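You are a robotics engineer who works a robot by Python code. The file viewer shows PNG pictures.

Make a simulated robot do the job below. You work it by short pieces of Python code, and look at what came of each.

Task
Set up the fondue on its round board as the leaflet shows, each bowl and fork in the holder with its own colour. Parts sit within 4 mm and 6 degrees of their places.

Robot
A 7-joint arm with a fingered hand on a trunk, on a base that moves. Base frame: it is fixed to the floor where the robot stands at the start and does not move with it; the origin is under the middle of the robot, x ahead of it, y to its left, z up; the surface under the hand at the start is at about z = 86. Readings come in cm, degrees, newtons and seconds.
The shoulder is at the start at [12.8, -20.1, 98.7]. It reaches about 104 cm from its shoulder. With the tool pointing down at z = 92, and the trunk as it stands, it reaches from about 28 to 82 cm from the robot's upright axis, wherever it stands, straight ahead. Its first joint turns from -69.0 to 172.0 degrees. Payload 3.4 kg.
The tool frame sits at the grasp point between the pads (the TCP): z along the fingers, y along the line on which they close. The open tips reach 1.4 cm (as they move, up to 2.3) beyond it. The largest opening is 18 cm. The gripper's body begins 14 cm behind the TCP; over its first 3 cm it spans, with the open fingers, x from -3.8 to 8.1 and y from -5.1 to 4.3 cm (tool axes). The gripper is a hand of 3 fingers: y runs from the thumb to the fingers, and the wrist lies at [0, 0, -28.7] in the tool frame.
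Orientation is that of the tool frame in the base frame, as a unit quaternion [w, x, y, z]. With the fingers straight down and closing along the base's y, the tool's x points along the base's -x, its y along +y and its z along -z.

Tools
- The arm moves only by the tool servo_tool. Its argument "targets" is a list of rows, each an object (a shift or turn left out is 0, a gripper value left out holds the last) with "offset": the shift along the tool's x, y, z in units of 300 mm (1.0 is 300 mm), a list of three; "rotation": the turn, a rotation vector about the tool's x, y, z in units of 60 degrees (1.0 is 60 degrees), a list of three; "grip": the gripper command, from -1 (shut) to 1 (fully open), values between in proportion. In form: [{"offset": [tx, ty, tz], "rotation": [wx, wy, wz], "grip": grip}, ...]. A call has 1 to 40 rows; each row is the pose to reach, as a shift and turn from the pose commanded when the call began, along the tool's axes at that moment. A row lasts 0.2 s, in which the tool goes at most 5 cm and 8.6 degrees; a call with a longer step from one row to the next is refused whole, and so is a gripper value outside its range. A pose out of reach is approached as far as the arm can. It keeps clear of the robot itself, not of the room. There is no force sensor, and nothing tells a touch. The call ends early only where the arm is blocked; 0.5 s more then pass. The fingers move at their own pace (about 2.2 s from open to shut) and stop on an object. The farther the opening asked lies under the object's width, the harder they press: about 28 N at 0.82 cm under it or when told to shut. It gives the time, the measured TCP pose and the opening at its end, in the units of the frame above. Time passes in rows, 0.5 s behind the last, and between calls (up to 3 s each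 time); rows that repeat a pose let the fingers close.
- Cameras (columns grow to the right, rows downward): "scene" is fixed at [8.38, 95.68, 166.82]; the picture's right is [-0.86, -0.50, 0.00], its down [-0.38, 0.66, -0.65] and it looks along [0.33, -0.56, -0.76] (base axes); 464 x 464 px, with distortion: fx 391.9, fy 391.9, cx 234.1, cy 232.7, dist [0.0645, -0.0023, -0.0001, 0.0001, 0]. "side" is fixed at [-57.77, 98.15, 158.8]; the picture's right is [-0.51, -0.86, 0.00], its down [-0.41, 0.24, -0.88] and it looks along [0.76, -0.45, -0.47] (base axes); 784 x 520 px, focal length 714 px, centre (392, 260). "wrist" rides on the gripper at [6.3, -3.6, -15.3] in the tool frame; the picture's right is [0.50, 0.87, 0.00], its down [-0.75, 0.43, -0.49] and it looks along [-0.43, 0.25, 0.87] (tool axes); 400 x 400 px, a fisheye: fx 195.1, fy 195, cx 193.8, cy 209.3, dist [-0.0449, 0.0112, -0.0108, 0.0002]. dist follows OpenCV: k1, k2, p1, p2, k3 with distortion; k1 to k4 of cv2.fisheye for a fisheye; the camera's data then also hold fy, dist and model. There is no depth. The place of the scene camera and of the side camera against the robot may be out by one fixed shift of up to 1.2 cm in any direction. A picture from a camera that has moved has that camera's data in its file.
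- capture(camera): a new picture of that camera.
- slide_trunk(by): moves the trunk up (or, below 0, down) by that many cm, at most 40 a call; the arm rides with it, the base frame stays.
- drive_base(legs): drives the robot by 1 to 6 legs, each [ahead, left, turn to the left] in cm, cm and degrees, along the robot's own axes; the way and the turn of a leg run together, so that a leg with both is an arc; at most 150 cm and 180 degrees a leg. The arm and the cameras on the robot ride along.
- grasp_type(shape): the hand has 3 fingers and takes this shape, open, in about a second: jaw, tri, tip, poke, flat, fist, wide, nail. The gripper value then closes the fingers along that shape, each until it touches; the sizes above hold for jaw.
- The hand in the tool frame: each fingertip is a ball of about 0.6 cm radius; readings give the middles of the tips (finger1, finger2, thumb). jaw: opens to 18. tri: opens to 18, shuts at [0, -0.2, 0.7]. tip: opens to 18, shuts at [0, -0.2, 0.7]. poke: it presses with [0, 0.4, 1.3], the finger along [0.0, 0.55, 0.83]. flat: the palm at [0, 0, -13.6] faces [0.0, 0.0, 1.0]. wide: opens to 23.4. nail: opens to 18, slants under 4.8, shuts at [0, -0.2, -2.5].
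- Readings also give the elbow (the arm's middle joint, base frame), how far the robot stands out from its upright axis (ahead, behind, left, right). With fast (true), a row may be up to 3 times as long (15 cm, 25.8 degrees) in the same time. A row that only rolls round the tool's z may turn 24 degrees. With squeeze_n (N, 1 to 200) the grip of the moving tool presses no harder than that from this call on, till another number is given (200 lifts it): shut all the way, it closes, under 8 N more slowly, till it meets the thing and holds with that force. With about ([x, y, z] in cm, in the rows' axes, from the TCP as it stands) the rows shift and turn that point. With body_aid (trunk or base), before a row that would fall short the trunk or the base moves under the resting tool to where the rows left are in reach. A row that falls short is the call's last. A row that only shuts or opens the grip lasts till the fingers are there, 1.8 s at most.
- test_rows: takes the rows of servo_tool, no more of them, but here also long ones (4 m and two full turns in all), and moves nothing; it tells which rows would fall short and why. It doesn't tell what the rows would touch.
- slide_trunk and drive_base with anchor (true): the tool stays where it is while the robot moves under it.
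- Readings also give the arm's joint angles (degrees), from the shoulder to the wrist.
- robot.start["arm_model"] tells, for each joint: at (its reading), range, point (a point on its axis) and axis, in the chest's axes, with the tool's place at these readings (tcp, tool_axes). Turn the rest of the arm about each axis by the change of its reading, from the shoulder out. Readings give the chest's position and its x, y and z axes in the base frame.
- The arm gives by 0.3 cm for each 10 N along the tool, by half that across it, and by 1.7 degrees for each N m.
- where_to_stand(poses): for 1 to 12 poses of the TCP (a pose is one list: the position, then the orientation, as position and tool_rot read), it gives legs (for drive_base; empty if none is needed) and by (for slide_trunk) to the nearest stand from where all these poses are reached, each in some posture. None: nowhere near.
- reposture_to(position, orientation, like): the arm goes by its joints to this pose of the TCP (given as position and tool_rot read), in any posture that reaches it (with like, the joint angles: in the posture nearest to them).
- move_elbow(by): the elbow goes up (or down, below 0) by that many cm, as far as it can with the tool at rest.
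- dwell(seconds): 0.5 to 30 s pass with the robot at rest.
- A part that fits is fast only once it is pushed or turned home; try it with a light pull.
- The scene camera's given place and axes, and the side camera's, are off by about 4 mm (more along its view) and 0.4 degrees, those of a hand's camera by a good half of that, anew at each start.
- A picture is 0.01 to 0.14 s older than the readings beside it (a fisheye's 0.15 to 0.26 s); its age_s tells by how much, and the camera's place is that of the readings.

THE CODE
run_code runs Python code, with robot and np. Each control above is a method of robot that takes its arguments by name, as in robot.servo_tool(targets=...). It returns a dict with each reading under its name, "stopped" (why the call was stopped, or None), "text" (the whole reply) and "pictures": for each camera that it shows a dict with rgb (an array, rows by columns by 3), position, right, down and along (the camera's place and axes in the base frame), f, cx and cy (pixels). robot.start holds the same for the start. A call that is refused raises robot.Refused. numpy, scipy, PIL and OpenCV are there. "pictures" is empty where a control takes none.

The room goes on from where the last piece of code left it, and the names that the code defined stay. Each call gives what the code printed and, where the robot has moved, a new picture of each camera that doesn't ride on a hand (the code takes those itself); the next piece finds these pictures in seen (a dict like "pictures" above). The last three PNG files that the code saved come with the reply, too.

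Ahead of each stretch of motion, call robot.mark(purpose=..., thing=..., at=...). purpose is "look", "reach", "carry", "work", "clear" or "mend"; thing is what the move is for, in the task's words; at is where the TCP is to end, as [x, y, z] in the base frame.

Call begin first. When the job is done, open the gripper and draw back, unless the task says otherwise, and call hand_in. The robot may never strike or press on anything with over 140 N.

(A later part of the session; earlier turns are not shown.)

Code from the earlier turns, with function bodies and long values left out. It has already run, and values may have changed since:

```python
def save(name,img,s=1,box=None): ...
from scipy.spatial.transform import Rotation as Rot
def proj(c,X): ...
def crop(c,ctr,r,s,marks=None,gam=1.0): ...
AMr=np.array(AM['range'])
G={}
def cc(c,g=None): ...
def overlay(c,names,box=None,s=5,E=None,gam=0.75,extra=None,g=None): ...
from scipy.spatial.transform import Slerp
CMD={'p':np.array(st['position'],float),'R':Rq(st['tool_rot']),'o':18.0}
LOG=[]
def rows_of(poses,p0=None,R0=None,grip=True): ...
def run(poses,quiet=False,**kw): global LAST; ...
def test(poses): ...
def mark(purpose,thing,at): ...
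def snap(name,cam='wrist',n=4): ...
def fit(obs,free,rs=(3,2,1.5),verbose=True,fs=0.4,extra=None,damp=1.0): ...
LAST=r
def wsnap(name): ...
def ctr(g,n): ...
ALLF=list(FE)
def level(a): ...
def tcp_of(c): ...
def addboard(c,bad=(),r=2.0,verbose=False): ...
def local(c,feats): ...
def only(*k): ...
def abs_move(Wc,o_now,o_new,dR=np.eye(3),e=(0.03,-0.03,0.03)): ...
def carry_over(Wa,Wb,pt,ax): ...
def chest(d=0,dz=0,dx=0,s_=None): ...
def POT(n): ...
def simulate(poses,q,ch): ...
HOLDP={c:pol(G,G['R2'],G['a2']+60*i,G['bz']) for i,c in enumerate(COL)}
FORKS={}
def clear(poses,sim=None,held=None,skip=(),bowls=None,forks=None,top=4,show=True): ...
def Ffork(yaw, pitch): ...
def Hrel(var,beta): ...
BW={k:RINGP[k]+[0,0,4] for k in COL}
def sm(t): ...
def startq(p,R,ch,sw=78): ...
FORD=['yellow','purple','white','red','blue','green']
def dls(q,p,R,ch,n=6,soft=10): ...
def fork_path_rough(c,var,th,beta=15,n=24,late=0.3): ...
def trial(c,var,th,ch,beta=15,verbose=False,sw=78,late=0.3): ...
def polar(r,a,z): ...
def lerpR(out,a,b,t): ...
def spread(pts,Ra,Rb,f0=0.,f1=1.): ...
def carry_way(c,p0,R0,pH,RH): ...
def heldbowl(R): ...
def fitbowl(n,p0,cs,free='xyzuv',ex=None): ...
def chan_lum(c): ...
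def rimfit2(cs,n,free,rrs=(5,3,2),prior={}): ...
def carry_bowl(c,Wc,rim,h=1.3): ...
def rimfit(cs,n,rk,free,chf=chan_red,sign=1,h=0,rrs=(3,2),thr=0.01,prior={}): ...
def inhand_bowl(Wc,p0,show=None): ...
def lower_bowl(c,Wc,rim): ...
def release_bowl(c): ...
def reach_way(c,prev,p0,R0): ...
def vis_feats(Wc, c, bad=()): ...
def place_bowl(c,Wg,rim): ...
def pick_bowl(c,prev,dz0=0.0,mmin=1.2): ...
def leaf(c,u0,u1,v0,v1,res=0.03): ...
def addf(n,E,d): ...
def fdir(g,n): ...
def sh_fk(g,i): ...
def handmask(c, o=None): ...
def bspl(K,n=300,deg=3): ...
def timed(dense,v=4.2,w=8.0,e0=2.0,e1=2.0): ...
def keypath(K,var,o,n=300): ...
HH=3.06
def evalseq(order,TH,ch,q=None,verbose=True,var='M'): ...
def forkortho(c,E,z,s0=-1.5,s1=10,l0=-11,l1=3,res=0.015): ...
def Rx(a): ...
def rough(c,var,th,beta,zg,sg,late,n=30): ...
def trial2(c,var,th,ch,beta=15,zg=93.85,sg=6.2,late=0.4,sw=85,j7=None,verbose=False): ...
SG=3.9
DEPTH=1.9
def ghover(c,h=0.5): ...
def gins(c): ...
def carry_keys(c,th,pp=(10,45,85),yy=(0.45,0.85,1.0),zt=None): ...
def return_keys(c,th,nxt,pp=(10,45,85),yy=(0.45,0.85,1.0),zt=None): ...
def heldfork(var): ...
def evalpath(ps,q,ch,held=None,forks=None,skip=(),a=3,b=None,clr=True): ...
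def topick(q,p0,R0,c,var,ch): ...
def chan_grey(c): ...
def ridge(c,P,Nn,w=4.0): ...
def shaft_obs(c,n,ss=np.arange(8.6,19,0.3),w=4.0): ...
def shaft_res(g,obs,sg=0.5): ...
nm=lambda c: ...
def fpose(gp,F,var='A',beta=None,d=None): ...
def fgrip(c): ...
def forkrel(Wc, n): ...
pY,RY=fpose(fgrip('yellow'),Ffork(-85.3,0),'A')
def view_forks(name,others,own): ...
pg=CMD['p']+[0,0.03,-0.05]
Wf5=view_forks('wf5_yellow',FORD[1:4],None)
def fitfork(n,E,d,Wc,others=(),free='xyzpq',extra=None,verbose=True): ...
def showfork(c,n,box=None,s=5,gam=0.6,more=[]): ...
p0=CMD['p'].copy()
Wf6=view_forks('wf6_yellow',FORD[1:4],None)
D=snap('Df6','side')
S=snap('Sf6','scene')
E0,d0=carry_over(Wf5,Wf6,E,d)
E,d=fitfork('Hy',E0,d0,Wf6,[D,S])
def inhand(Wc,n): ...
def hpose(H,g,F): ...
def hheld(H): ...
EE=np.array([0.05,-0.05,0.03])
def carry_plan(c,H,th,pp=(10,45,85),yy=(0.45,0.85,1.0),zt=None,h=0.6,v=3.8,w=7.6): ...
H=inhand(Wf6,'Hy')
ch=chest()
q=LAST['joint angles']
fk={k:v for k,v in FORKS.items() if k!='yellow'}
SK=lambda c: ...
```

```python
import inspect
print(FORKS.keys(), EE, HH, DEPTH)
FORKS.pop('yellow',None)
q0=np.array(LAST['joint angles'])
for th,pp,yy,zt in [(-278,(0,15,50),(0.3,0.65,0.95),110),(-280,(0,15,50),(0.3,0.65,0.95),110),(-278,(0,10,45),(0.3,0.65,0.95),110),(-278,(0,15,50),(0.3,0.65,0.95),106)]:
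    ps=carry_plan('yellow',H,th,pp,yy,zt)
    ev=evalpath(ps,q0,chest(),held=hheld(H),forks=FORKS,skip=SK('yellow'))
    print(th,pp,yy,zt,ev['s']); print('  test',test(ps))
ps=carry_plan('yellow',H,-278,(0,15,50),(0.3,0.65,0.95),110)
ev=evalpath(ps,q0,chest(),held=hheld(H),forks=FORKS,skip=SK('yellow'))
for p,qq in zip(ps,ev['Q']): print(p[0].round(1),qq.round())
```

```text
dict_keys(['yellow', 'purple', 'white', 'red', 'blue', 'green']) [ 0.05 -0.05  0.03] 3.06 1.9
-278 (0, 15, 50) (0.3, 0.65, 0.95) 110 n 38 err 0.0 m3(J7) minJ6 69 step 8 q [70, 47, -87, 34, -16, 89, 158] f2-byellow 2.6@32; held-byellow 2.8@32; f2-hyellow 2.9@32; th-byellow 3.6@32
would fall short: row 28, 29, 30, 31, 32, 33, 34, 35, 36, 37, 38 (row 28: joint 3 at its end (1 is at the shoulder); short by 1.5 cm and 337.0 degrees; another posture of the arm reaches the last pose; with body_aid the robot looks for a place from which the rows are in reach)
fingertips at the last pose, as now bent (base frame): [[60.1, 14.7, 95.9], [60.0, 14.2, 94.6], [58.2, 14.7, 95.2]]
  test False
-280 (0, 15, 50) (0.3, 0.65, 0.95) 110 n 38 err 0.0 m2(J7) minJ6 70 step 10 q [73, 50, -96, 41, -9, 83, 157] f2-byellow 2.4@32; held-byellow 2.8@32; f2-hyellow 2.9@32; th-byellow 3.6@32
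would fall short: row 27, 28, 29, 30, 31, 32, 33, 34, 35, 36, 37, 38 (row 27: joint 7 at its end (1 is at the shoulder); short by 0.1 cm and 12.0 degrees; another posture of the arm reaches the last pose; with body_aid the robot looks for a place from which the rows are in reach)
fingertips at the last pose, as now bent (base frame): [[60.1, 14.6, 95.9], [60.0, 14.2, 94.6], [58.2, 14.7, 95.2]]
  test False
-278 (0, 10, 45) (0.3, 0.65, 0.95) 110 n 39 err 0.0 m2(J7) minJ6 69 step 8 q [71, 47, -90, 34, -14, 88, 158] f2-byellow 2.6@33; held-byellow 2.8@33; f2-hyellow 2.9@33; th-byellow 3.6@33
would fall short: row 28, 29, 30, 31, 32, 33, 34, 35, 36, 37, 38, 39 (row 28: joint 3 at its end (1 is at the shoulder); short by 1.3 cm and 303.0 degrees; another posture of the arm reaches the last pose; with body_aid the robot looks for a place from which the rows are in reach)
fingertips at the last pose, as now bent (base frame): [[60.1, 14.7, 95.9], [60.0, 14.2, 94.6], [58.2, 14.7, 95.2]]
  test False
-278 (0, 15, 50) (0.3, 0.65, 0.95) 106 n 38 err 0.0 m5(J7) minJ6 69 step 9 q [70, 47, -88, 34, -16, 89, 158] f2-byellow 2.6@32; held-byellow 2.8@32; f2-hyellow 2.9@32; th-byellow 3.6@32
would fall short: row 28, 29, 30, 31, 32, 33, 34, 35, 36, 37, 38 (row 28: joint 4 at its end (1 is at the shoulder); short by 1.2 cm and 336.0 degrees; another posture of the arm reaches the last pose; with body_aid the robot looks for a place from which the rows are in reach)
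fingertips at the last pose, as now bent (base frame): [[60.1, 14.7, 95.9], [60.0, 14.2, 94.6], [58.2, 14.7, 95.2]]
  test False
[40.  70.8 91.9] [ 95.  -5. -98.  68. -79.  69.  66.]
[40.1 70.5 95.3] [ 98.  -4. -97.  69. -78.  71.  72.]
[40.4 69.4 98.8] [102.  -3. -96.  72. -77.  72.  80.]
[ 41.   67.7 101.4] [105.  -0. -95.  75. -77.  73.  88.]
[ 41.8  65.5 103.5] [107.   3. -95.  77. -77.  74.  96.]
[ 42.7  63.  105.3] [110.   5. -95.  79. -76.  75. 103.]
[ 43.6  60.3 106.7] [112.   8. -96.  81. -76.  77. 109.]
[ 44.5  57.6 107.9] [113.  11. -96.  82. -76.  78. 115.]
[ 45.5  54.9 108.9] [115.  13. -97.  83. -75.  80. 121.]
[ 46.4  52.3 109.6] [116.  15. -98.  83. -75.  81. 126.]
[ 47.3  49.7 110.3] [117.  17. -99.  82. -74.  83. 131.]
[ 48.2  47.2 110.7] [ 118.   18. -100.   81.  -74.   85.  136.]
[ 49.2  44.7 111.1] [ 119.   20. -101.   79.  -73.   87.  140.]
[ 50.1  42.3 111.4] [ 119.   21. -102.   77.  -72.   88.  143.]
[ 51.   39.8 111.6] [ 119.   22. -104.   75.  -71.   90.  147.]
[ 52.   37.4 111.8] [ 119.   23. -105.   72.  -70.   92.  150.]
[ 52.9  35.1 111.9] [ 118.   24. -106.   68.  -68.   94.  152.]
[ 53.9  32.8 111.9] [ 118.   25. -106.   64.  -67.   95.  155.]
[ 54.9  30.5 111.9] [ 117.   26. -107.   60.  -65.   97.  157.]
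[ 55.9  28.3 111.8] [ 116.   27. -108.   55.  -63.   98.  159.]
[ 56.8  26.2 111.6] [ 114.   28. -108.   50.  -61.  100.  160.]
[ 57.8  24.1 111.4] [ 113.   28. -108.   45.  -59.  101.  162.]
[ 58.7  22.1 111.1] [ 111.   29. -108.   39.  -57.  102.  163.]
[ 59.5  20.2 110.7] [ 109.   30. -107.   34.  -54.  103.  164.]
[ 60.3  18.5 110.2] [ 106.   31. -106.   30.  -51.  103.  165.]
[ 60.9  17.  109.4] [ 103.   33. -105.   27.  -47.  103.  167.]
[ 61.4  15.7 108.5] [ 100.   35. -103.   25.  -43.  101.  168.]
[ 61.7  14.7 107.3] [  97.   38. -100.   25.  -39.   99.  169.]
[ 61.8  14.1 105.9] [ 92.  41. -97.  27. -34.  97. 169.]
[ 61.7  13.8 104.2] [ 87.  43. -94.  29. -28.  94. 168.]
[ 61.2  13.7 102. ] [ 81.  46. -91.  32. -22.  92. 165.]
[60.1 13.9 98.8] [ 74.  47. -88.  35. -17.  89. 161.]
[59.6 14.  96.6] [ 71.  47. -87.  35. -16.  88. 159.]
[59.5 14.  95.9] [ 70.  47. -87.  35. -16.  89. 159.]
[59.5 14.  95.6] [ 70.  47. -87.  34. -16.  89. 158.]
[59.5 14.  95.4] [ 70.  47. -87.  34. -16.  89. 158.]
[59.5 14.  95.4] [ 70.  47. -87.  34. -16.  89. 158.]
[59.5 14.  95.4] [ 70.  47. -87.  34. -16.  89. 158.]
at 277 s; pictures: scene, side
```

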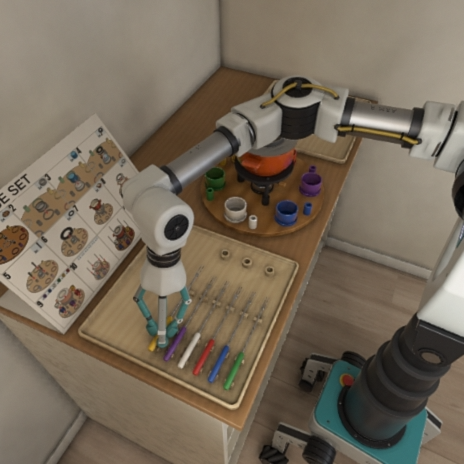

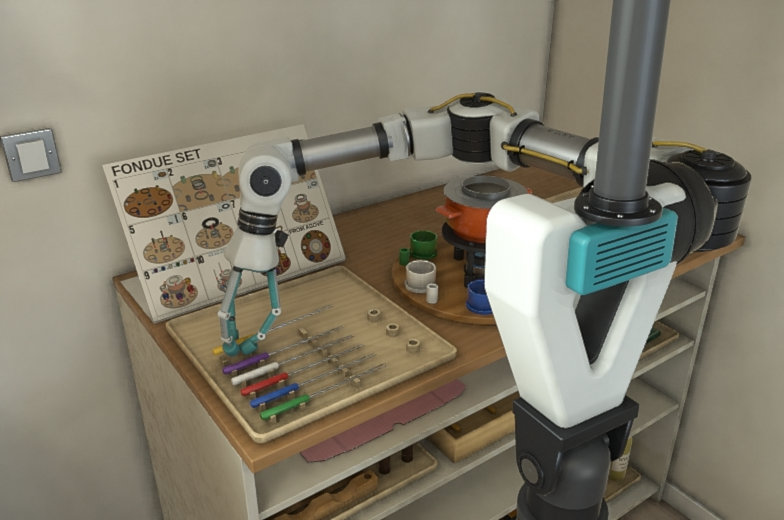

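```python
print(AMr)
for s,p in list(zip(ev['sim'],ps))[18:34:2]:
    J=np.array(s[2]); print(p[0].round(0),'sh',J[1].round(0),'el',J[3].round(0),'wr',J[5].round(0),np.linalg.norm(J[5]-J[1]).round(1))
seen_=set()
for l in LOG:
    k=(round(l['trunk travel left (down, up)'][0]/2))
    if k not in seen_:
        seen_.add(k); print(l['trunk travel left (down, up)'],np.round(np.array(l['chest position'])-[*l['robot x, y, heading'][:2],0],1),np.round(np.degrees(np.arcsin(-l['chest axes'][0][2])),1))
```

```text
[[ -66.  170.]
 [ -23.  147.]
 [-147.  147.]
 [   2.  144.]
 [-164.  164.]
 [-115.  115.]
 [-172.  172.]]
[ 55.  31. 112.] sh [ -5.  22. 122.] el [ 28.   8. 136.] wr [ 56.  29. 141.] 64.6
[ 57.  26. 112.] sh [ -5.  22. 122.] el [ 28.   7. 134.] wr [ 60.  22. 140.] 67.6
[ 59.  22. 111.] sh [ -5.  22. 122.] el [ 28.   6. 132.] wr [ 62.  14. 139.] 70.2
[ 60.  18. 110.] sh [ -5.  22. 122.] el [ 28.   5. 129.] wr [ 63.   6. 136.] 72.1
[ 61.  16. 109.] sh [ -5.  22. 122.] el [ 28.   3. 126.] wr [ 63.  -2. 132.] 72.9
[ 62.  14. 106.] sh [ -5.  22. 122.] el [ 26.  -1. 121.] wr [ 61.  -8. 124.] 72.8
[ 61.  14. 102.] sh [ -5.  22. 122.] el [ 23.  -3. 116.] wr [ 58. -12. 114.] 72.5
[60. 14. 97.] sh [ -5.  22. 122.] el [ 21.  -4. 112.] wr [ 55. -13. 106.] 72.2
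[-10.0, 44.2] [11.2 -0.4 99.4] 21.6
[-24.1, 30.1] [  4.2  -0.3 113.3] 8.1
[-32.9, 21.3] [  1.9  -0.5 122.1] 3.0
at 277 s; pictures: none, as the robot has not moved
```

```python
def tshift(ps,sh,n=38,quiet=True):
    sh=np.array(sh,float); k=max(1,int(np.ceil(len(ps)/n))); pp=ps[::-1][::k][::-1]
    rows=[(CMD['p']-sh,CMD['R'],CMD['o'])]+[(p-sh,R,o) for p,R,o in pp]
    t=robot.test_rows(targets=rows_of(rows))['text']
    return 'OK' if t.startswith('every row') else t.split('\n')[0][18:140]
for th in (-278,-282):
  ps=carry_plan('yellow',H,th,(0,15,50),(0.3,0.65,0.95),110)
  for d,dx in [(0,3),(0,5),(-4,0),(-4,3),(-8,0),(-8,3),(-12,0),(-12,3)]:
    ch=chest(d,0,dx); sh=ch[1]-chest()[1]
    q1=simulate([(CMD['p']+sh*(1-t),CMD['R'],0) for t in np.linspace(0,1,5)],q0,ch)[-1][0]
    ev=evalpath(ps,q1,ch,clr=False)
    print(th,d,dx,q1.round(),ev['s'],'|',tshift(ps,sh))
```

```text
-278 0 3 [ 95.  -4. -99.  73. -81.  68.  71.] n 38 err 0.0 m1(J7) minJ6 68 step 8 q [79, 55, -108, 50, -2, 80, 153]  | row 29, 30, 31, 32, 33, 34, 35, 36, 37, 38, 39 (row 29: joint 7 at its end (1 is at the shoulder); short by 0.1 cm and 7.0
-278 0 5 [ 95.  -4. -99.  77. -81.  67.  75.] n 38 err 0.0 m1(J7) minJ6 68 step 8 q [85, 58, -119, 58, 3, 77, 149]  | row 29, 30, 31, 32, 33, 34, 35, 36, 37, 38, 39 (row 29: joint 7 at its end (1 is at the shoulder); short by 0.1 cm and 4.0
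-278 -4 0 [ 93. -11. -98.  60. -79.  69.  65.] n 38 err 0.0 m1(J7) minJ6 70 step 11 q [80, 50, -111, 50, 0, 77, 154]  | row 29, 30, 31, 32, 33, 34, 35, 36, 37, 38, 39 (row 29: joint 3 at its end (1 is at the shoulder); short by 1.4 cm and 313
-278 -4 3 [ 94. -11. -99.  67. -80.  68.  70.] n 38 err 0.0 m2(J7) minJ6 69 step 9 q [89, 55, -125, 62, 8, 72, 148]  | row 30, 31, 32, 33, 34, 35, 36, 37, 38, 39 (row 30: joint 7 at its end (1 is at the shoulder); short by 1.3 cm and 8.0 deg
-278 -8 0 [ 93. -18. -98.  52. -78.  70.  63.] n 38 err 0.0 m2(J7) minJ6 69 step 11 q [89, 50, -126, 60, 11, 70, 149]  | row 30, 31, 32, 33, 34, 35, 36, 37, 38, 39 (row 30: joint 7 at its end (1 is at the shoulder); short by 1.3 cm and 8.0 deg
-278 -8 3 [ 94. -17. -99.  58. -79.  69.  69.] n 38 err 0.0 m1(J7) minJ6 66 step 11 q [92, 55, -129, 69, 11, 66, 147]  | row 33, 34, 35, 36, 37, 38, 39 (row 33: joint 7 at its end (1 is at the shoulder); short by 1.2 cm and 2.0 degrees; anothe
-278 -12 0 [ 89. -20. -93.  50. -85.  71.  65.] n 38 err 2.6 m1(J7) minJ6 63 step 17 q [91, 50, -128, 67, 13, 63, 148]  | row 1, 2, 3, 33, 34, 35, 36, 37, 38, 39 (row 1: joint 2 at its end (1 is at the shoulder); short by 0.5 cm and 0.0 degrees
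-278 -12 3 [ 89. -19. -92.  55. -88.  71.  70.] n 38 err 2.8 m1(J7) minJ6 59 step 11 q [94, 54, -130, 76, 12, 59, 146]  | row 35, 36, 37, 38, 39 (row 35: joint 7 at its end (1 is at the shoulder); short by 0.4 cm and 0.0 degrees; another postur
-282 0 3 [ 95.  -4. -99.  73. -81.  68.  71.] n 39 err 0.0 m1(J7) minJ6 68 step 9 q [88, 58, -124, 60, 9, 73, 148]  | row 17, 18, 19, 20, 21 (row 17: joint 7 at its end (1 is at the shoulder); short by 3.0 cm and 17.0 degrees; another postu
-282 0 5 [ 95.  -4. -99.  77. -81.  67.  75.] n 39 err 0.0 m1(J7) minJ6 68 step 9 q [92, 61, -129, 66, 10, 71, 146]  | row 18, 19, 20, 21 (row 18: joint 7 at its end (1 is at the shoulder); short by 3.5 cm and 10.0 degrees; another posture o
-282 -4 0 [ 93. -11. -98.  60. -79.  69.  65.] n 39 err 0.0 m1(J7) minJ6 69 step 11 q [88, 53, -125, 59, 11, 70, 149]  | row 17, 18, 19, 20, 21 (row 17: joint 7 at its end (1 is at the shoulder); short by 2.8 cm and 16.0 degrees; another postu
-282 -4 3 [ 94. -11. -99.  67. -80.  68.  70.] n 39 err 0.0 m1(J7) minJ6 66 step 10 q [92, 58, -129, 69, 11, 66, 147]  | row 18, 19, 20, 21 (row 18: joint 7 at its end (1 is at the shoulder); short by 1.3 cm and 3.0 degrees; another posture of
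-282 -8 0 [ 93. -18. -98.  52. -78.  70.  63.] n 39 err 0.0 m1(J7) minJ6 63 step 11 q [92, 53, -128, 67, 13, 63, 147]  | row 19, 20, 21 (row 19: joint 7 at its end (1 is at the shoulder); short by 2.7 cm and 1.0 degrees; another posture of the
-282 -8 3 [ 94. -17. -99.  58. -79.  69.  69.] n 39 err 1.0 m1(J7) minJ6 59 step 11 q [94, 58, -130, 75, 13, 59, 146]  | row 19, 20, 21 (row 19: joint 7 at its end (1 is at the shoulder); short by 0.4 cm and 0.0 degrees; another posture of the
-282 -12 0 [ 89. -20. -93.  50. -85.  71.  65.] n 39 err 2.6 m2(J7) minJ6 57 step 11 q [92, 53, -128, 73, 14, 57, 147]  | row 1, 2, 19, 20, 21 (row 1: joint 2 at its end (1 is at the shoulder); short by 0.5 cm and 0.0 degrees; another posture o
-282 -12 3 [ 89. -19. -92.  55. -88.  71.  70.] n 39 err 2.9 m1(J7) minJ6 53 step 11 q [94, 57, -130, 81, 13, 53, 146]  | row 15 (row 15: joint 3, 7 at its end (1 is at the shoulder); short by 0.5 cm and 3.0 degrees; another posture of the arm
at 277 s; pictures: scene, side
```

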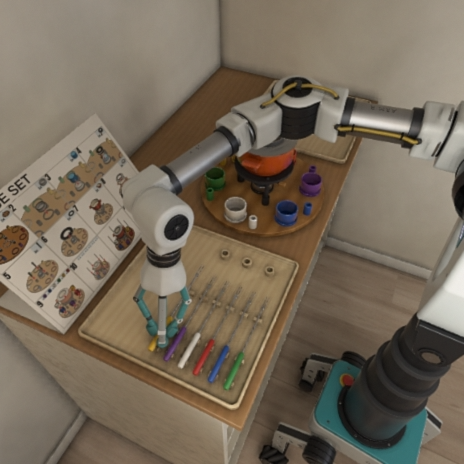

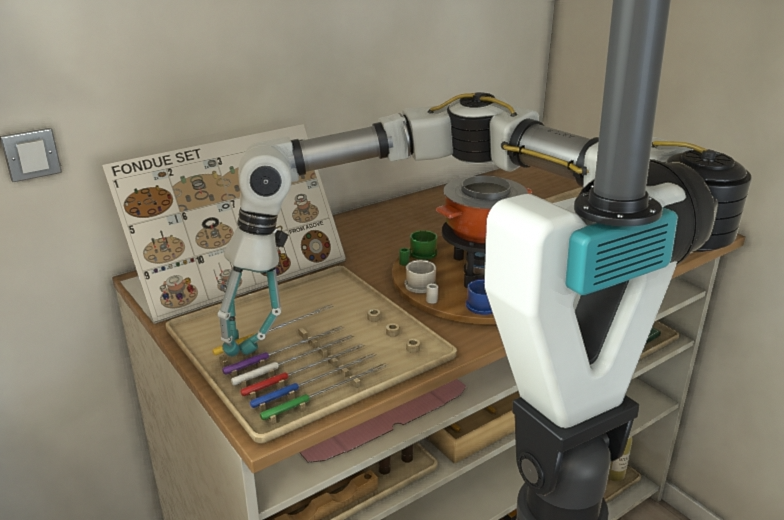

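```python
import time, itertools
def simc(ps,q,ch,soft=0):
    out=[]; q=np.array(q,float)
    for p,R,o in ps:
        q,e,J,A=dls(q,np.array(p,float),R,ch,soft=soft); out.append((q,e,J,A))
    return out
def marg(sim):
    Q=np.array([s[0] for s in sim]); err=max(s[1] for s in sim); M=np.minimum(Q-AMr[:,0],AMr[:,1]-Q); M[:,3]-=18; m=M.min(0)
    return m.min()-10*err,m.argmin()+1,Q
t0=time.time()
for d,dx in [(0,0),(0,3),(-4,0),(-4,3),(-8,0),(-8,3)]:
    ch=chest(d,0,dx); sh=ch[1]-chest()[1]
    q1=simc([(CMD['p']+sh*(1-t),CMD['R'],0) for t in np.linspace(0,1,5)],q0,ch)[-1][0]
    res=[]
    for th in (-278,-270,-262):
        for pp,yy in [((0,15,50),(0.3,0.65,0.95)),((0,20,70),(0.3,0.65,0.92)),((5,35,80),(0.35,0.7,0.9)),((10,45,85),(0.45,0.85,1.0))]:
            for zt in (105,110):
                ps=carry_plan('yellow',H,th,pp,yy,zt)
                m,j,Q=marg(simc(ps[::2]+ps[-1:],q1,ch)); res.append((m,j,th,pp,yy,zt,Q[-1].round()))
    res.sort(key=lambda x:-x[0])
    for r_ in res[:3]:
        ps=carry_plan('yellow',H,*r_[2:6]); print(d,dx,'m%.0f J%d'%r_[:2],r_[2:],tshift(ps,sh)[:60])
print(time.time()-t0)
```

```text
0 0 m5 J7 (-278, (0, 15, 50), (0.3, 0.65, 0.95), 105, array([ 69.,  46., -85.,  34., -18.,  89., 159.])) row 29, 30, 31, 32, 33, 34, 35, 36, 37, 38, 39 (row 29: join
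0 0 m3 J7 (-278, (0, 15, 50), (0.3, 0.65, 0.95), 110, array([ 69.,  46., -85.,  33., -18.,  89., 159.])) row 29, 30, 31, 32, 33, 34, 35, 36, 37, 38, 39 (row 29: join
0 0 m1 J7 (-278, (10, 45, 85), (0.45, 0.85, 1.0), 105, array([  77.,   48., -107.,   37.,   -1.,   86.,  154.])) row 29, 30, 31, 32, 33, 34, 35, 36, 37, 38, 39 (row 29: join
0 3 m7 J4 (-270, (0, 15, 50), (0.3, 0.65, 0.95), 110, array([ 72.,  44., -91.,  27., -17.,  99., 154.])) row 30, 31, 32, 33, 34, 35, 36, 37, 38 (row 30: joint 3 at i
0 3 m6 J4 (-270, (0, 15, 50), (0.3, 0.65, 0.95), 105, array([ 72.,  44., -91.,  27., -16.,  99., 154.])) row 30, 31, 32, 33, 34, 35, 36, 37, 38 (row 30: the arm is s
0 3 m6 J4 (-278, (0, 20, 70), (0.3, 0.65, 0.92), 105, array([ 69.,  54., -88.,  48., -15.,  83., 158.])) row 30 (row 30: joint 3 at its end (1 is at the shoulder); s
-4 0 m2 J7 (-278, (10, 45, 85), (0.45, 0.85, 1.0), 110, array([  87.,   50., -125.,   52.,   11.,   77.,  149.])) row 17, 18, 19, 20, 21 (row 17: joint 7 at its end (1 is at 
-4 0 m1 J7 (-270, (10, 45, 85), (0.45, 0.85, 1.0), 105, array([ 73.,  38., -92.,  24., -15.,  97., 155.])) row 30 (row 30: the arm is stretched; short by 2.8 cm and 34
-4 0 m1 J7 (-278, (0, 15, 50), (0.3, 0.65, 0.95), 105, array([ 74.,  50., -97.,  47.,  -9.,  79., 158.])) row 29, 30, 31, 32, 33, 34, 35, 36, 37, 38, 39 (row 29: join
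-4 3 m7 J4 (-278, (5, 35, 80), (0.35, 0.7, 0.9), 105, array([ 68.,  56., -86.,  56., -16.,  76., 161.])) row 30 (row 30: joint 3 at its end (1 is at the shoulder); s
-4 3 m5 J7 (-278, (5, 35, 80), (0.35, 0.7, 0.9), 110, array([ 68.,  56., -86.,  56., -17.,  76., 161.])) row 30 (row 30: joint 6 at its end (1 is at the shoulder); s
-4 3 m4 J7 (-278, (0, 20, 70), (0.3, 0.65, 0.92), 105, array([ 69.,  56., -88.,  57., -15.,  75., 160.])) row 30, 31, 32, 33, 34, 35, 36, 37, 38 (row 30: joint 6 at i
-8 0 m4 J7 (-278, (0, 20, 70), (0.3, 0.65, 0.92), 105, array([ 72.,  51., -92.,  55., -13.,  72., 161.])) row 30 (row 30: joint 3 at its end (1 is at the shoulder); s
-8 0 m3 J7 (-270, (0, 15, 50), (0.3, 0.65, 0.95), 105, array([ 70.,  42., -85.,  37., -21.,  89., 159.])) row 30, 31, 32, 33, 34, 35, 36, 37, 38 (row 30: the arm is s
-8 0 m2 J7 (-278, (0, 20, 70), (0.3, 0.65, 0.92), 110, array([ 71.,  51., -91.,  55., -14.,  72., 161.])) row 30 (row 30: the arm is stretched; short by 2.0 cm and 34
-8 3 m6 J2 (-262, (0, 15, 50), (0.3, 0.65, 0.95), 110, array([ 72.,  40., -90.,  33., -20.,  97., 155.])) OK
-8 3 m6 J2 (-270, (0, 20, 70), (0.3, 0.65, 0.92), 105, array([ 70.,  49., -87.,  50., -19.,  82., 160.])) row 30, 31, 32, 33, 34, 35, 36, 37 (row 30: joint 3, 6 at it
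-8 3 m6 J2 (-262, (0, 15, 50), (0.3, 0.65, 0.95), 105, array([ 73.,  40., -91.,  33., -19.,  97., 155.])) OK
58.168048620224
at 277 s; pictures: scene, side
```

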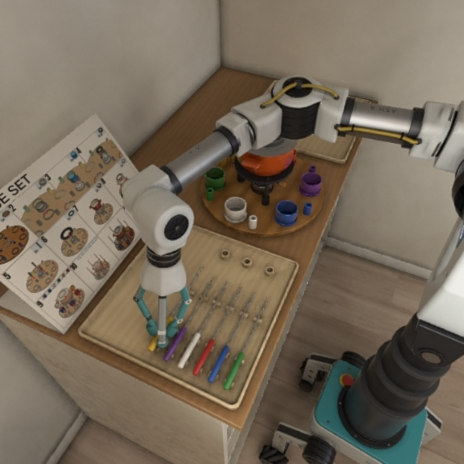

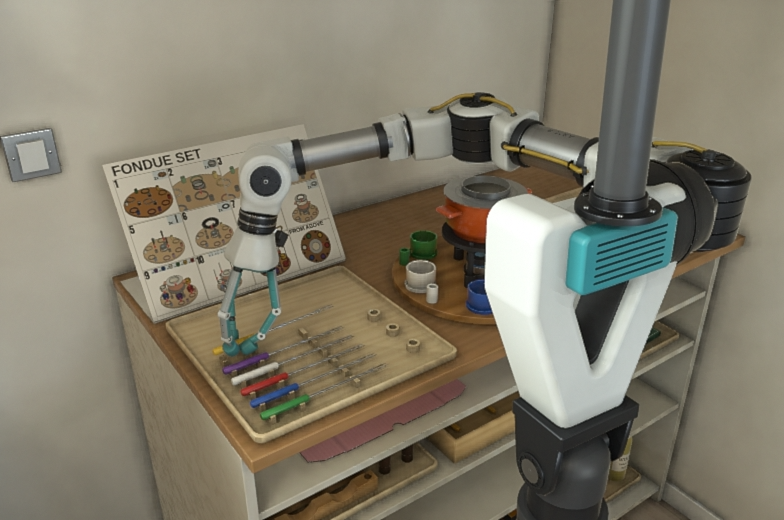

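```python
_rows_old=rows_of
def rows_of(poses):
    rows=_rows_old(poses); prev=np.zeros(3)
    for r_ in rows:
        v=np.array(r_['rotation'])*60; a=np.linalg.norm(v)
        if a>1e-6:
            alt=v/a*(a-360)
            if np.linalg.norm(alt-prev)<np.linalg.norm(v-prev): v=alt
        prev=v; r_['rotation']=[float(x) for x in v/60]
    return rows
for th,pp,yy,zt in [(-278,(0,15,50),(0.3,0.65,0.95),110),(-278,(0,15,50),(0.3,0.65,0.95),105),(-276,(0,15,50),(0.3,0.65,0.95),105),(-280,(0,15,50),(0.3,0.65,0.95),105),(-278,(0,20,60),(0.3,0.65,0.93),105)]:
    ps=carry_plan('yellow',H,th,pp,yy,zt)
    ev=evalpath(ps,q0,chest(),held=hheld(H),forks=FORKS,skip=SK('yellow'))
    rv=np.array([r_['rotation'] for r_ in rows_of(ps)])*60
    print(th,pp,yy,zt,ev['s'],'max rv step',np.linalg.norm(np.diff(rv,axis=0),axis=1).max().round(1),'end',np.linalg.norm(rv[-1]).round()); print('  test',test(ps))
```

```text
-278 (0, 15, 50) (0.3, 0.65, 0.95) 110 n 38 err 0.0 m3(J7) minJ6 69 step 8 q [70, 47, -87, 34, -16, 89, 158] f2-byellow 2.6@32; held-byellow 2.8@32; f2-hyellow 2.9@32; th-byellow 3.6@32 max rv step 12.2 end 189.0
  test True
-278 (0, 15, 50) (0.3, 0.65, 0.95) 105 n 38 err 0.0 m5(J7) minJ6 69 step 9 q [70, 47, -88, 34, -16, 89, 158] f2-byellow 2.6@32; held-byellow 2.8@32; f2-hyellow 2.9@32; th-byellow 3.6@32 max rv step 12.2 end 189.0
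  test True
-276 (0, 15, 50) (0.3, 0.65, 0.95) 105 n 38 err 0.0 m8(J7) minJ6 69 step 9 q [70, 43, -86, 27, -18, 94, 157] f2-byellow 2.7@32; held-byellow 2.8@32; f2-hyellow 2.9@32; th-byellow 3.6@32 max rv step 12.0 end 187.0
  test True
-280 (0, 15, 50) (0.3, 0.65, 0.95) 105 n 38 err 0.0 m2(J7) minJ6 69 step 9 q [71, 50, -90, 40, -13, 84, 158] f2-byellow 2.4@32; held-byellow 2.8@32; f2-hyellow 2.9@32; th-byellow 3.6@32 max rv step 12.4 end 190.0
  test True
-278 (0, 20, 60) (0.3, 0.65, 0.93) 105 n 37 err 0.0 m3(J4) minJ6 70 step 9 q [69, 46, -85, 33, -18, 89, 159] f2-byellow 2.6@31; held-byellow 2.8@31; f2-hyellow 2.9@31; th-byellow 3.6@31 max rv step 11.9 end 189.0
  test True
at 277 s; pictures: scene, side
```

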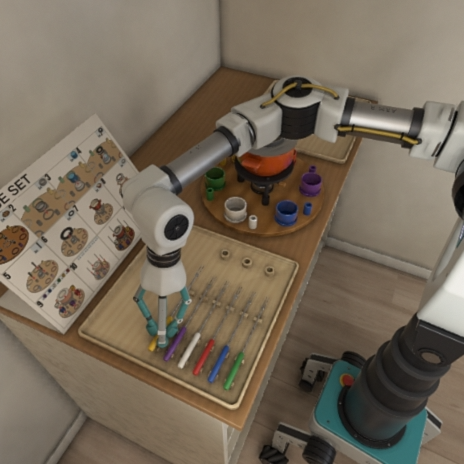

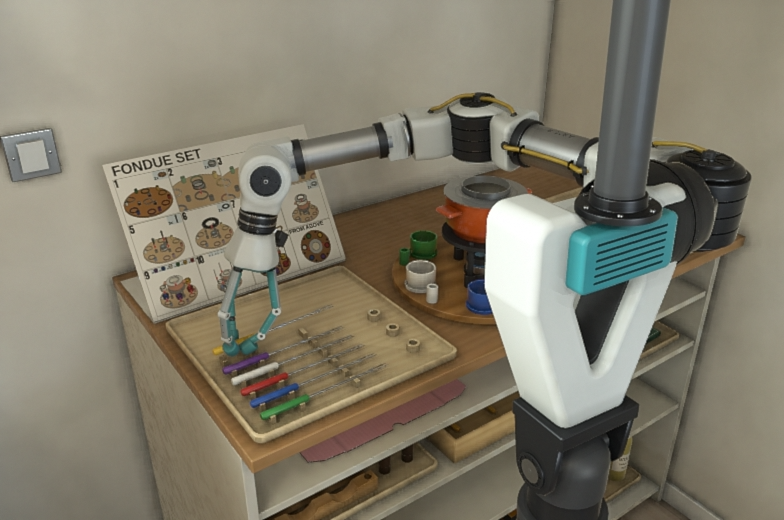

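```python
TH={'yellow':-278}
ps=carry_plan('yellow',H,-278,(0,15,50),(0.3,0.65,0.95),108)
ev=evalpath(ps,q0,chest(),held=hheld(H),forks=FORKS,skip=SK('yellow'))
cl,s=clear(ps[3:30],ev['sim'][3:30],held=hheld(H),bowls=BW,forks=FORKS,top=8)
assert test(ps) and cl>2
mark('carry','yellow fork',ps[-1][0])
r=run(ps,squeeze_n=6)
Wy1=wsnap('Wy1'); Sy1=snap('Sy1','scene'); Dy1=snap('Dy1','side')
from PIL import Image
Image.fromarray(Wy1['rgb']).resize((1000,1000),Image.LANCZOS).save('/tmp/w.png')
```

```text
clear: th-guard 6.3@26; th-pot 6.7@26; held-guard 7.0@18; held-pot 7.4@18; f1-guard 7.5@18; f2-guard 7.6@18; f1-pot 8.0@18; f2-pot 8.1@18
t 285.3 stop None pos [59.45, 13.89, 95.51] err [-0.09 -0.14  0.15] rot err [-0.03 -0.32  0.13] open 1.24
   q [69.8, 47.1, -85.3, 35.5, -17.7, 87.9, 158.6] elbow [20.76, -3.59, 111.06] chest [-6.9, 41.78, 122.08] tips [[0.67, 0.43, 0.65], [-0.66, 0.51, 0.63], [0.03, -1.53, 0.72]]
at 285 s; pictures: scene, side, w.png
```

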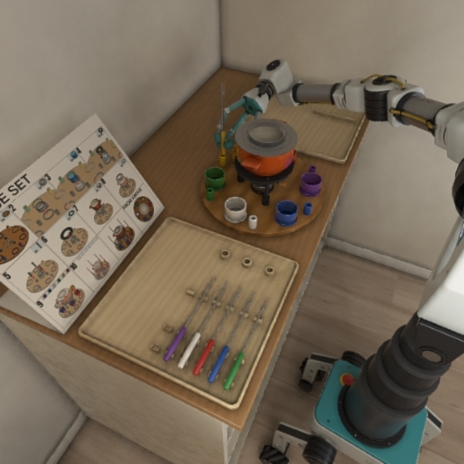

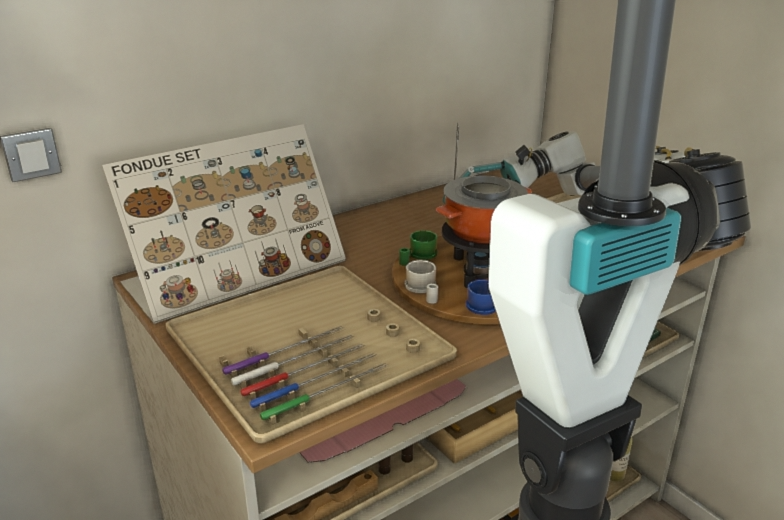

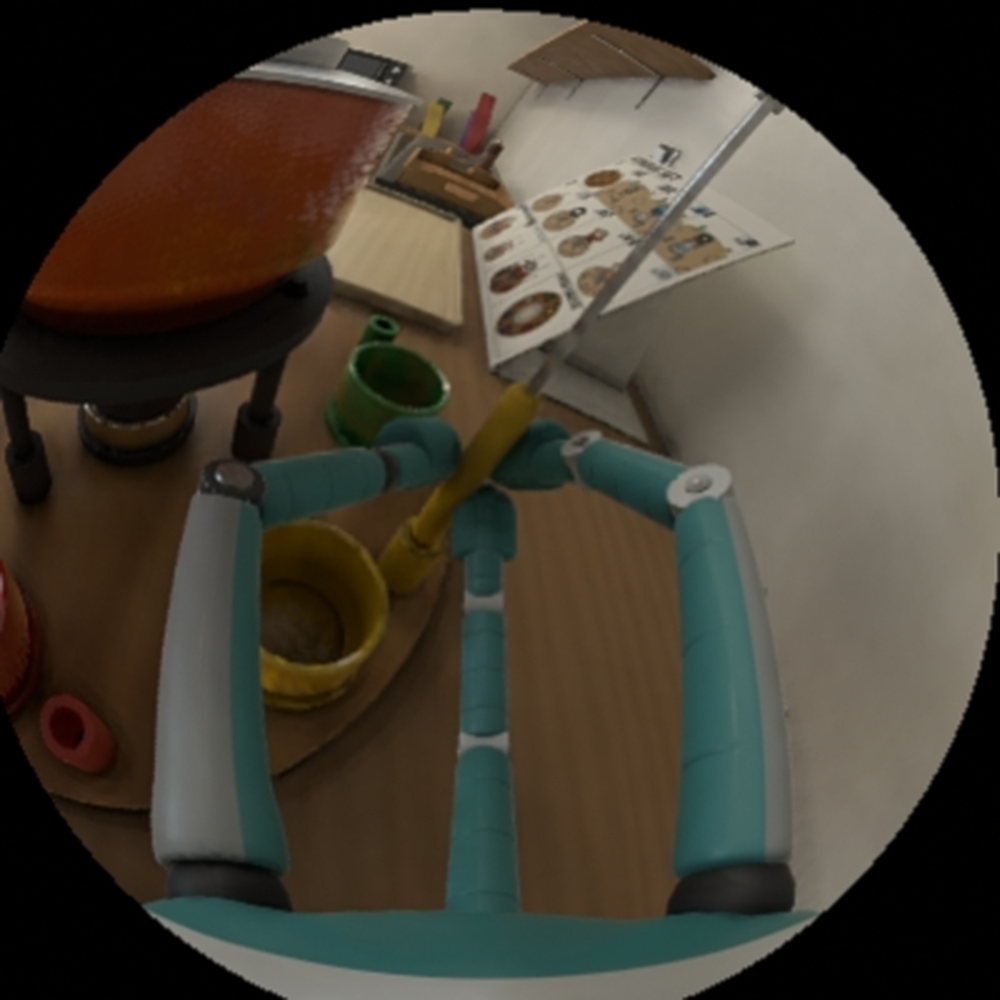

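```python
fe=vis_feats(Wy1,None); print(fe, ALLF)
addboard(Wy1,only(*fe),r=2.5)
E0,d0=carry_over(Wf6,Wy1,ctr(G,'Hy'),fdir(G,'Hy')); print('carry',E0.round(2),d0.round(3),HOLDP['yellow'])
addf('Uy',E0,d0)
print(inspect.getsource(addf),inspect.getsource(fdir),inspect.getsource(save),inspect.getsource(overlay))
a=showfork(Wy1,'Uy',box=[130,120,250,260],s=7,more=['h_yellow','hi_yellow'])
b=showfork(Sy1,'Uy',box=[195,70,255,190],s=8,more=['h_yellow','hi_yellow'])
c=showfork(Dy1,'Uy',box=[430,110,490,230],s=8,more=['h_yellow','hi_yellow'])
print(type(a))
```

```text
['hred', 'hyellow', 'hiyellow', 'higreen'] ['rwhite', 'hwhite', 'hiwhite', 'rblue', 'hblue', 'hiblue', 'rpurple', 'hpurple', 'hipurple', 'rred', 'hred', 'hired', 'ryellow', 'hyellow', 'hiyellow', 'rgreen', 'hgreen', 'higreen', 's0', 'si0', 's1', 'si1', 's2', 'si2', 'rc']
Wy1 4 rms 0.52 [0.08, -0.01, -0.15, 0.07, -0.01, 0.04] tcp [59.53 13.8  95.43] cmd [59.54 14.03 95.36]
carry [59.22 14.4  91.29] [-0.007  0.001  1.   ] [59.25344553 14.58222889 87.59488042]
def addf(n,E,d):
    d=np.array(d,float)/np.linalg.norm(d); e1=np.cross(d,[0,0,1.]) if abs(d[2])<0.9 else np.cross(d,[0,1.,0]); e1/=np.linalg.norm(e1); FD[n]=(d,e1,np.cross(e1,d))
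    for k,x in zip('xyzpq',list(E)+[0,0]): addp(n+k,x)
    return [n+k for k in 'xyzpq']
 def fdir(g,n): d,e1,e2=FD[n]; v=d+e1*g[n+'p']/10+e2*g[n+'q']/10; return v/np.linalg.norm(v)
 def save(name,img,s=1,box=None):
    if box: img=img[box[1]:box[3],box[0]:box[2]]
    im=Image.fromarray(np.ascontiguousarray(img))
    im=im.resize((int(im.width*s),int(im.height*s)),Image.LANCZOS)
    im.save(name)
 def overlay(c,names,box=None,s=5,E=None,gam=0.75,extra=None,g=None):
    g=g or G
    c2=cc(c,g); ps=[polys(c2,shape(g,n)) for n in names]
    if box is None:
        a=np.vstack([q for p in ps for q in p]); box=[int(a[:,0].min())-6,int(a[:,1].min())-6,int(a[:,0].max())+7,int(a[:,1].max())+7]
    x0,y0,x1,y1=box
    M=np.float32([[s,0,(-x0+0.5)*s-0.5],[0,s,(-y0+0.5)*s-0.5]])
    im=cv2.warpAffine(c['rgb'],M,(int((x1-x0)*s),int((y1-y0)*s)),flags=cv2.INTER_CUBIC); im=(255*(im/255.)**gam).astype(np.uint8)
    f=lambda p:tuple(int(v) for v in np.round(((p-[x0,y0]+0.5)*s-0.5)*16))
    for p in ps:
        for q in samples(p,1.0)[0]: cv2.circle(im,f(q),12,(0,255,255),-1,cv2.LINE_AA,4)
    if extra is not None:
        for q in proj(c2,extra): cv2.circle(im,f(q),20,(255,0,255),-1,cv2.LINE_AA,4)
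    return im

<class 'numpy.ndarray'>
at 285 s; pictures: none, as the robot has not moved
```

```python
def hcat(ims):
    h=max(i.shape[0] for i in ims); return np.hstack([np.pad(i,((0,h-i.shape[0]),(0,6),(0,0))) for i in ims])
save('/tmp/a.png',hcat([a,b,c]))
save('/tmp/b.png',hcat([overlay(Wy1,[],box=[140,190,200,250],s=13,gam=0.55),overlay(Wy1,['fk_Uy:h','h_yellow','hi_yellow'],box=[140,190,200,250],s=13,gam=0.55)]))
```

```text
at 285 s; pictures: a.png, b.png
```

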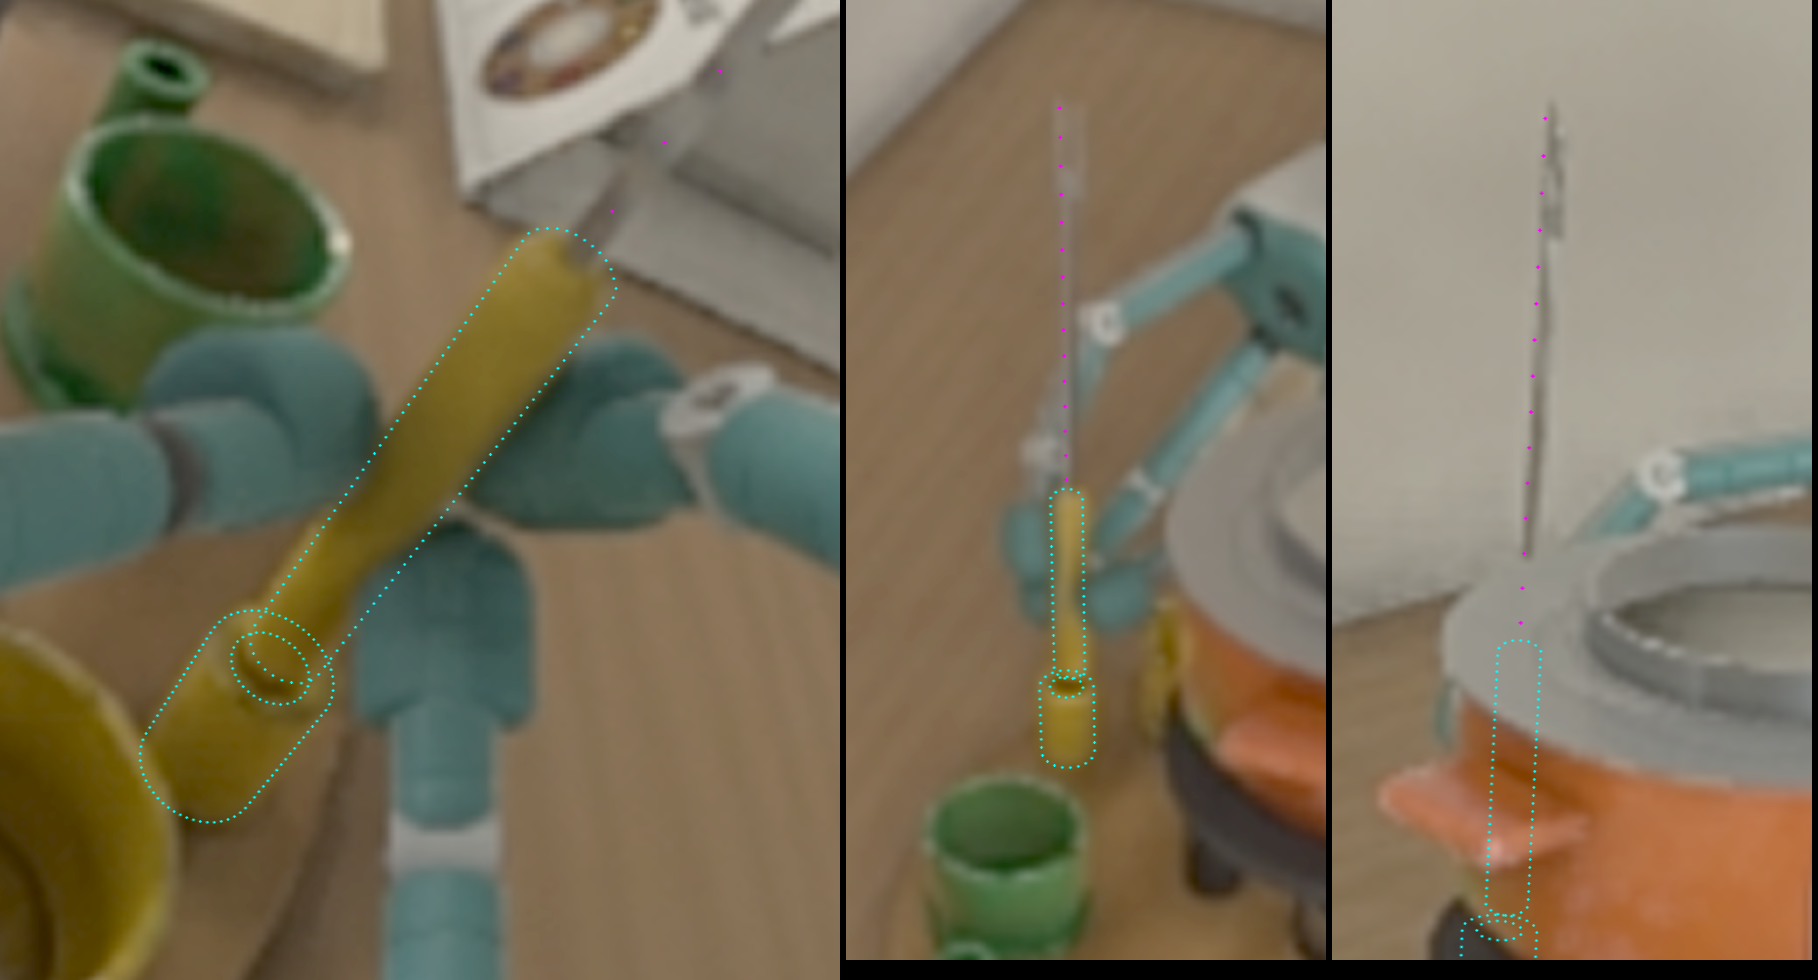

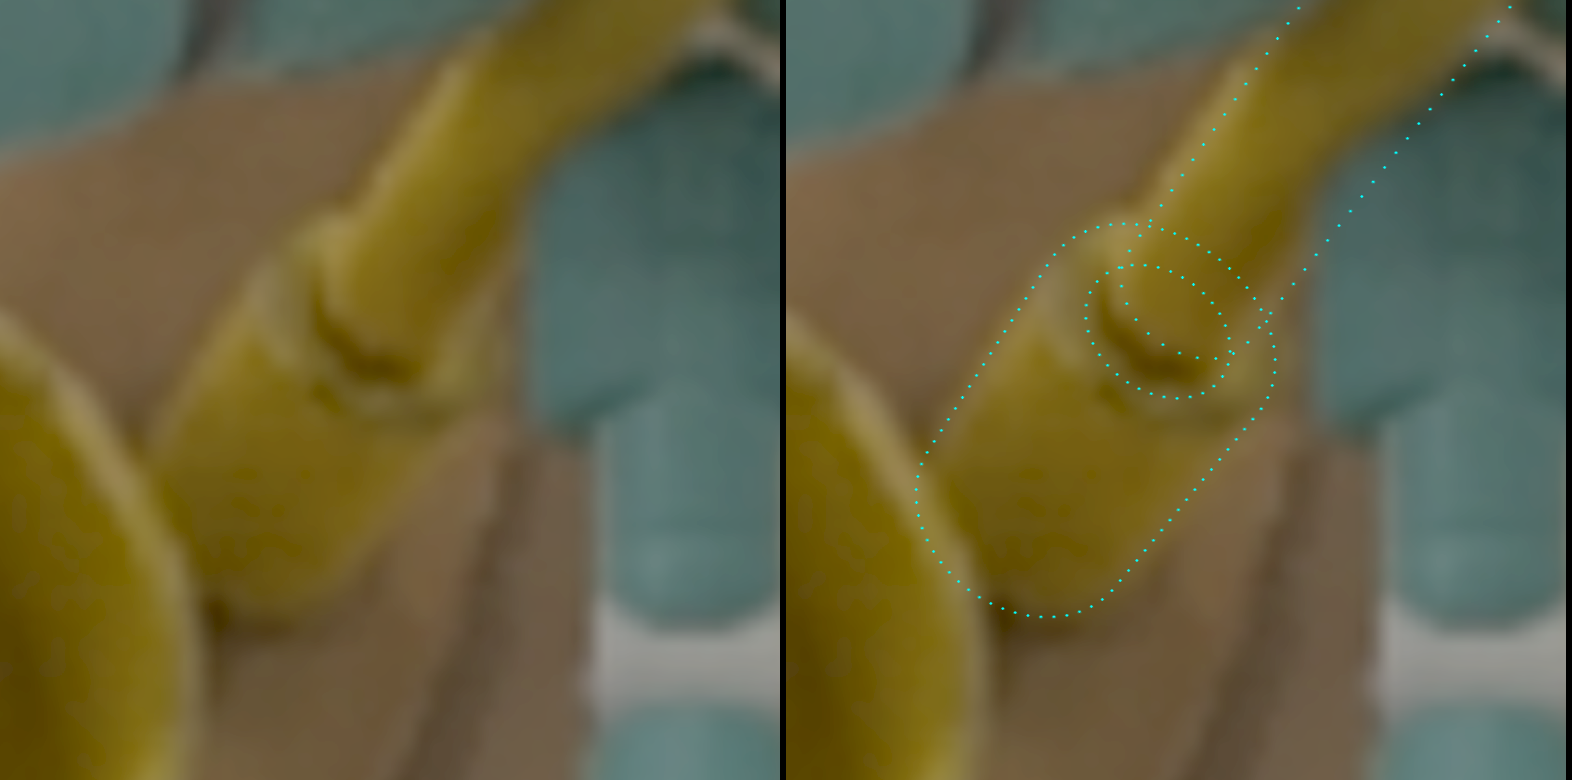

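```python
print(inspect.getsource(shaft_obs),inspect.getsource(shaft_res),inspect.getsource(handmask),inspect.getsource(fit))
Sl=local(Sy1,['hyellow','hgreen','higreen','hwhite','hiwhite']); Dl=local(Dy1,['hgreen','higreen','hwhite','hiwhite'])
for oth in ([],[Sl],[Sy1]):
    E,d=fitfork('Uy',E0,d0,Wy1,oth,extra=lambda g:(ctr(g,'Uy')-E0)/0.25); print(E.round(2),d.round(3)); forkrel(Wy1,'Uy')
```

```text
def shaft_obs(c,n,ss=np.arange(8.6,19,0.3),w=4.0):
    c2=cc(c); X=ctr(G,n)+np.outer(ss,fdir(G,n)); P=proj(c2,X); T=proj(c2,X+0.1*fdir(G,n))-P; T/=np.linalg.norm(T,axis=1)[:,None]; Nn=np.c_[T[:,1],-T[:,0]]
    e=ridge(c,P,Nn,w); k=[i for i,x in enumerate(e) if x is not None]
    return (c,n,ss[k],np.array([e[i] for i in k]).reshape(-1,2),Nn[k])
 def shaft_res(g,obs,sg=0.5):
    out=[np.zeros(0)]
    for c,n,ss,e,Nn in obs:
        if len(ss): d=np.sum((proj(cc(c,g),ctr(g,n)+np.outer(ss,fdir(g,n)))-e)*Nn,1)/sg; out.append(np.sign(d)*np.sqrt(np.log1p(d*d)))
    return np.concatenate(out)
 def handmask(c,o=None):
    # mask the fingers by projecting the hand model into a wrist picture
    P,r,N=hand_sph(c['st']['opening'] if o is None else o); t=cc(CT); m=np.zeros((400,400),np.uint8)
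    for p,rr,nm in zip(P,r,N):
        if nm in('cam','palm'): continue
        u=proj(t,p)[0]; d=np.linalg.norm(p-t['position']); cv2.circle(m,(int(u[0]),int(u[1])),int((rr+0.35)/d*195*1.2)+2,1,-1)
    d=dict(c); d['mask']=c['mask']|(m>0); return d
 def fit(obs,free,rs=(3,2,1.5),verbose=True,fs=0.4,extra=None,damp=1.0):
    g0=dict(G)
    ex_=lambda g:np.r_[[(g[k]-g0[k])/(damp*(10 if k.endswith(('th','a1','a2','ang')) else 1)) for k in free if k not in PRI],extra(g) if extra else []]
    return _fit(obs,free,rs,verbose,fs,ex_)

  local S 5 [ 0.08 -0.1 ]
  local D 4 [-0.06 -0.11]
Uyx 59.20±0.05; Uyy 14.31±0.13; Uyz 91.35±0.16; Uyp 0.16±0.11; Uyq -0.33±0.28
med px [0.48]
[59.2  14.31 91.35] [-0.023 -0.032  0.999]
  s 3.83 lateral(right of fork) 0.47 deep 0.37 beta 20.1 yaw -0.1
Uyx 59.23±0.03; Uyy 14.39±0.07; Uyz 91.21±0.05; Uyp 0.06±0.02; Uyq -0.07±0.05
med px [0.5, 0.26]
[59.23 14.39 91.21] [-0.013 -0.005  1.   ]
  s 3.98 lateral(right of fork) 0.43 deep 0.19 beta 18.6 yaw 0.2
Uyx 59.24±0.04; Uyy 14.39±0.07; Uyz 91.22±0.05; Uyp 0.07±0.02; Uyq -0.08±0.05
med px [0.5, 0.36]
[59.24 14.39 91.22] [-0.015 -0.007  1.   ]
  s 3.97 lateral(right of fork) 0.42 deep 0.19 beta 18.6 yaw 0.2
at 285 s; pictures: none, as the robot has not moved
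```

```python
def lower_to(Wc,E,d,c,h,e,fs=(0.5,0.85,1,1),k=1.0,off=(0,0)):
    dR=Rot.from_rotvec(Rot.from_matrix(level(d)).as_rotvec()*k).as_matrix()
    p1,R1=abs_move(Wc,E,HOLDP[c]+[off[0],off[1],HH+h],dR,e=np.array(e)); p0=CMD['p'].copy(); sl=Slerp([0,1],Rot.from_matrix([CMD['R'],R1]))
    print('  move',(p1-p0).round(2))
    ps=[]
    for f in fs:
        g=min(1,f*1.6); p=p0+(p1-p0)*[g,g,f]; ps.append((p,sl(g).as_matrix(),0.0))
    return ps
ps=lower_to(Wy1,E,d,'yellow',0.12,(0.0,-0.13,0.07))
mark('carry','yellow fork',ps[-1][0])
r=run(ps)
def look_up(name,c,n,Wprev,S=True,D=False):
    Wc=wsnap('W'+name); fe=vis_feats(Wc,None); addboard(Wc,only(*fe),r=2.5)
    E0,d0=carry_over(Wprev,Wc,ctr(G,n),fdir(G,n)); print('  carry',E0.round(2),d0.round(3))
    Sc=snap('S'+name,'scene'); Dc=snap('D'+name,'side')
    return Wc,Sc,Dc,E0,d0
Wy2,Sy2,Dy2,E0,d0=look_up('y2','yellow','Uy',Wy1)
Sl=local(Sy2,['hgreen','higreen','hwhite','hiwhite'])
E,d=fitfork('Uy',E0,d0,Wy2,[Sl],extra=lambda g:(ctr(g,'Uy')-E0)/0.15); print(E.round(2),d.round(3),(E-HOLDP['yellow']).round(2)); forkrel(Wy2,'Uy')
save('/tmp/b.png',hcat([overlay(Wy2,[],box=[140,190,200,250],s=12,gam=0.55),overlay(Wy2,['fk_Uy:h','h_yellow','hi_yellow'],box=[140,190,200,250],s=12,gam=0.55),overlay(Sy2,[],box=[210,140,236,172],s=20,gam=0.6)]))
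```

```text
move [ 0.06  0.11 -0.45]
t 286.4 stop None pos [59.59, 13.9, 95.1] err [-0.01 -0.25  0.19] rot err [-0.   -0.27  0.05] open 1.24
   q [70.1, 46.2, -85.9, 33.9, -17.9, 88.6, 159.1] elbow [21.3, -3.3, 111.12] chest [-6.88, 41.78, 122.08] tips [[0.67, 0.43, 0.65], [-0.66, 0.51, 0.63], [0.03, -1.53, 0.72]]
Wy2 4 rms 0.41 [0.03, 0.04, -0.06, 0.03, -0.03, -0.06] tcp [59.58 13.97 95.14] cmd [59.6  14.15 94.91]
  carry [59.22 14.55 90.93] [ 0.004 -0.002  1.   ]
  local S 4 [ 0.04 -0.16]
Uyx 59.17±0.03; Uyy 14.51±0.06; Uyz 90.96±0.05; Uyp -0.03±0.02; Uyq 0.04±0.05
med px [0.41, 0.27]
[59.17 14.51 90.96] [0.007 0.002 1.   ] [-0.08 -0.07  3.37]
  s 3.94 lateral(right of fork) 0.45 deep 0.21 beta 18.4 yaw 0.3
at 286 s; pictures: scene, side, b.png
```

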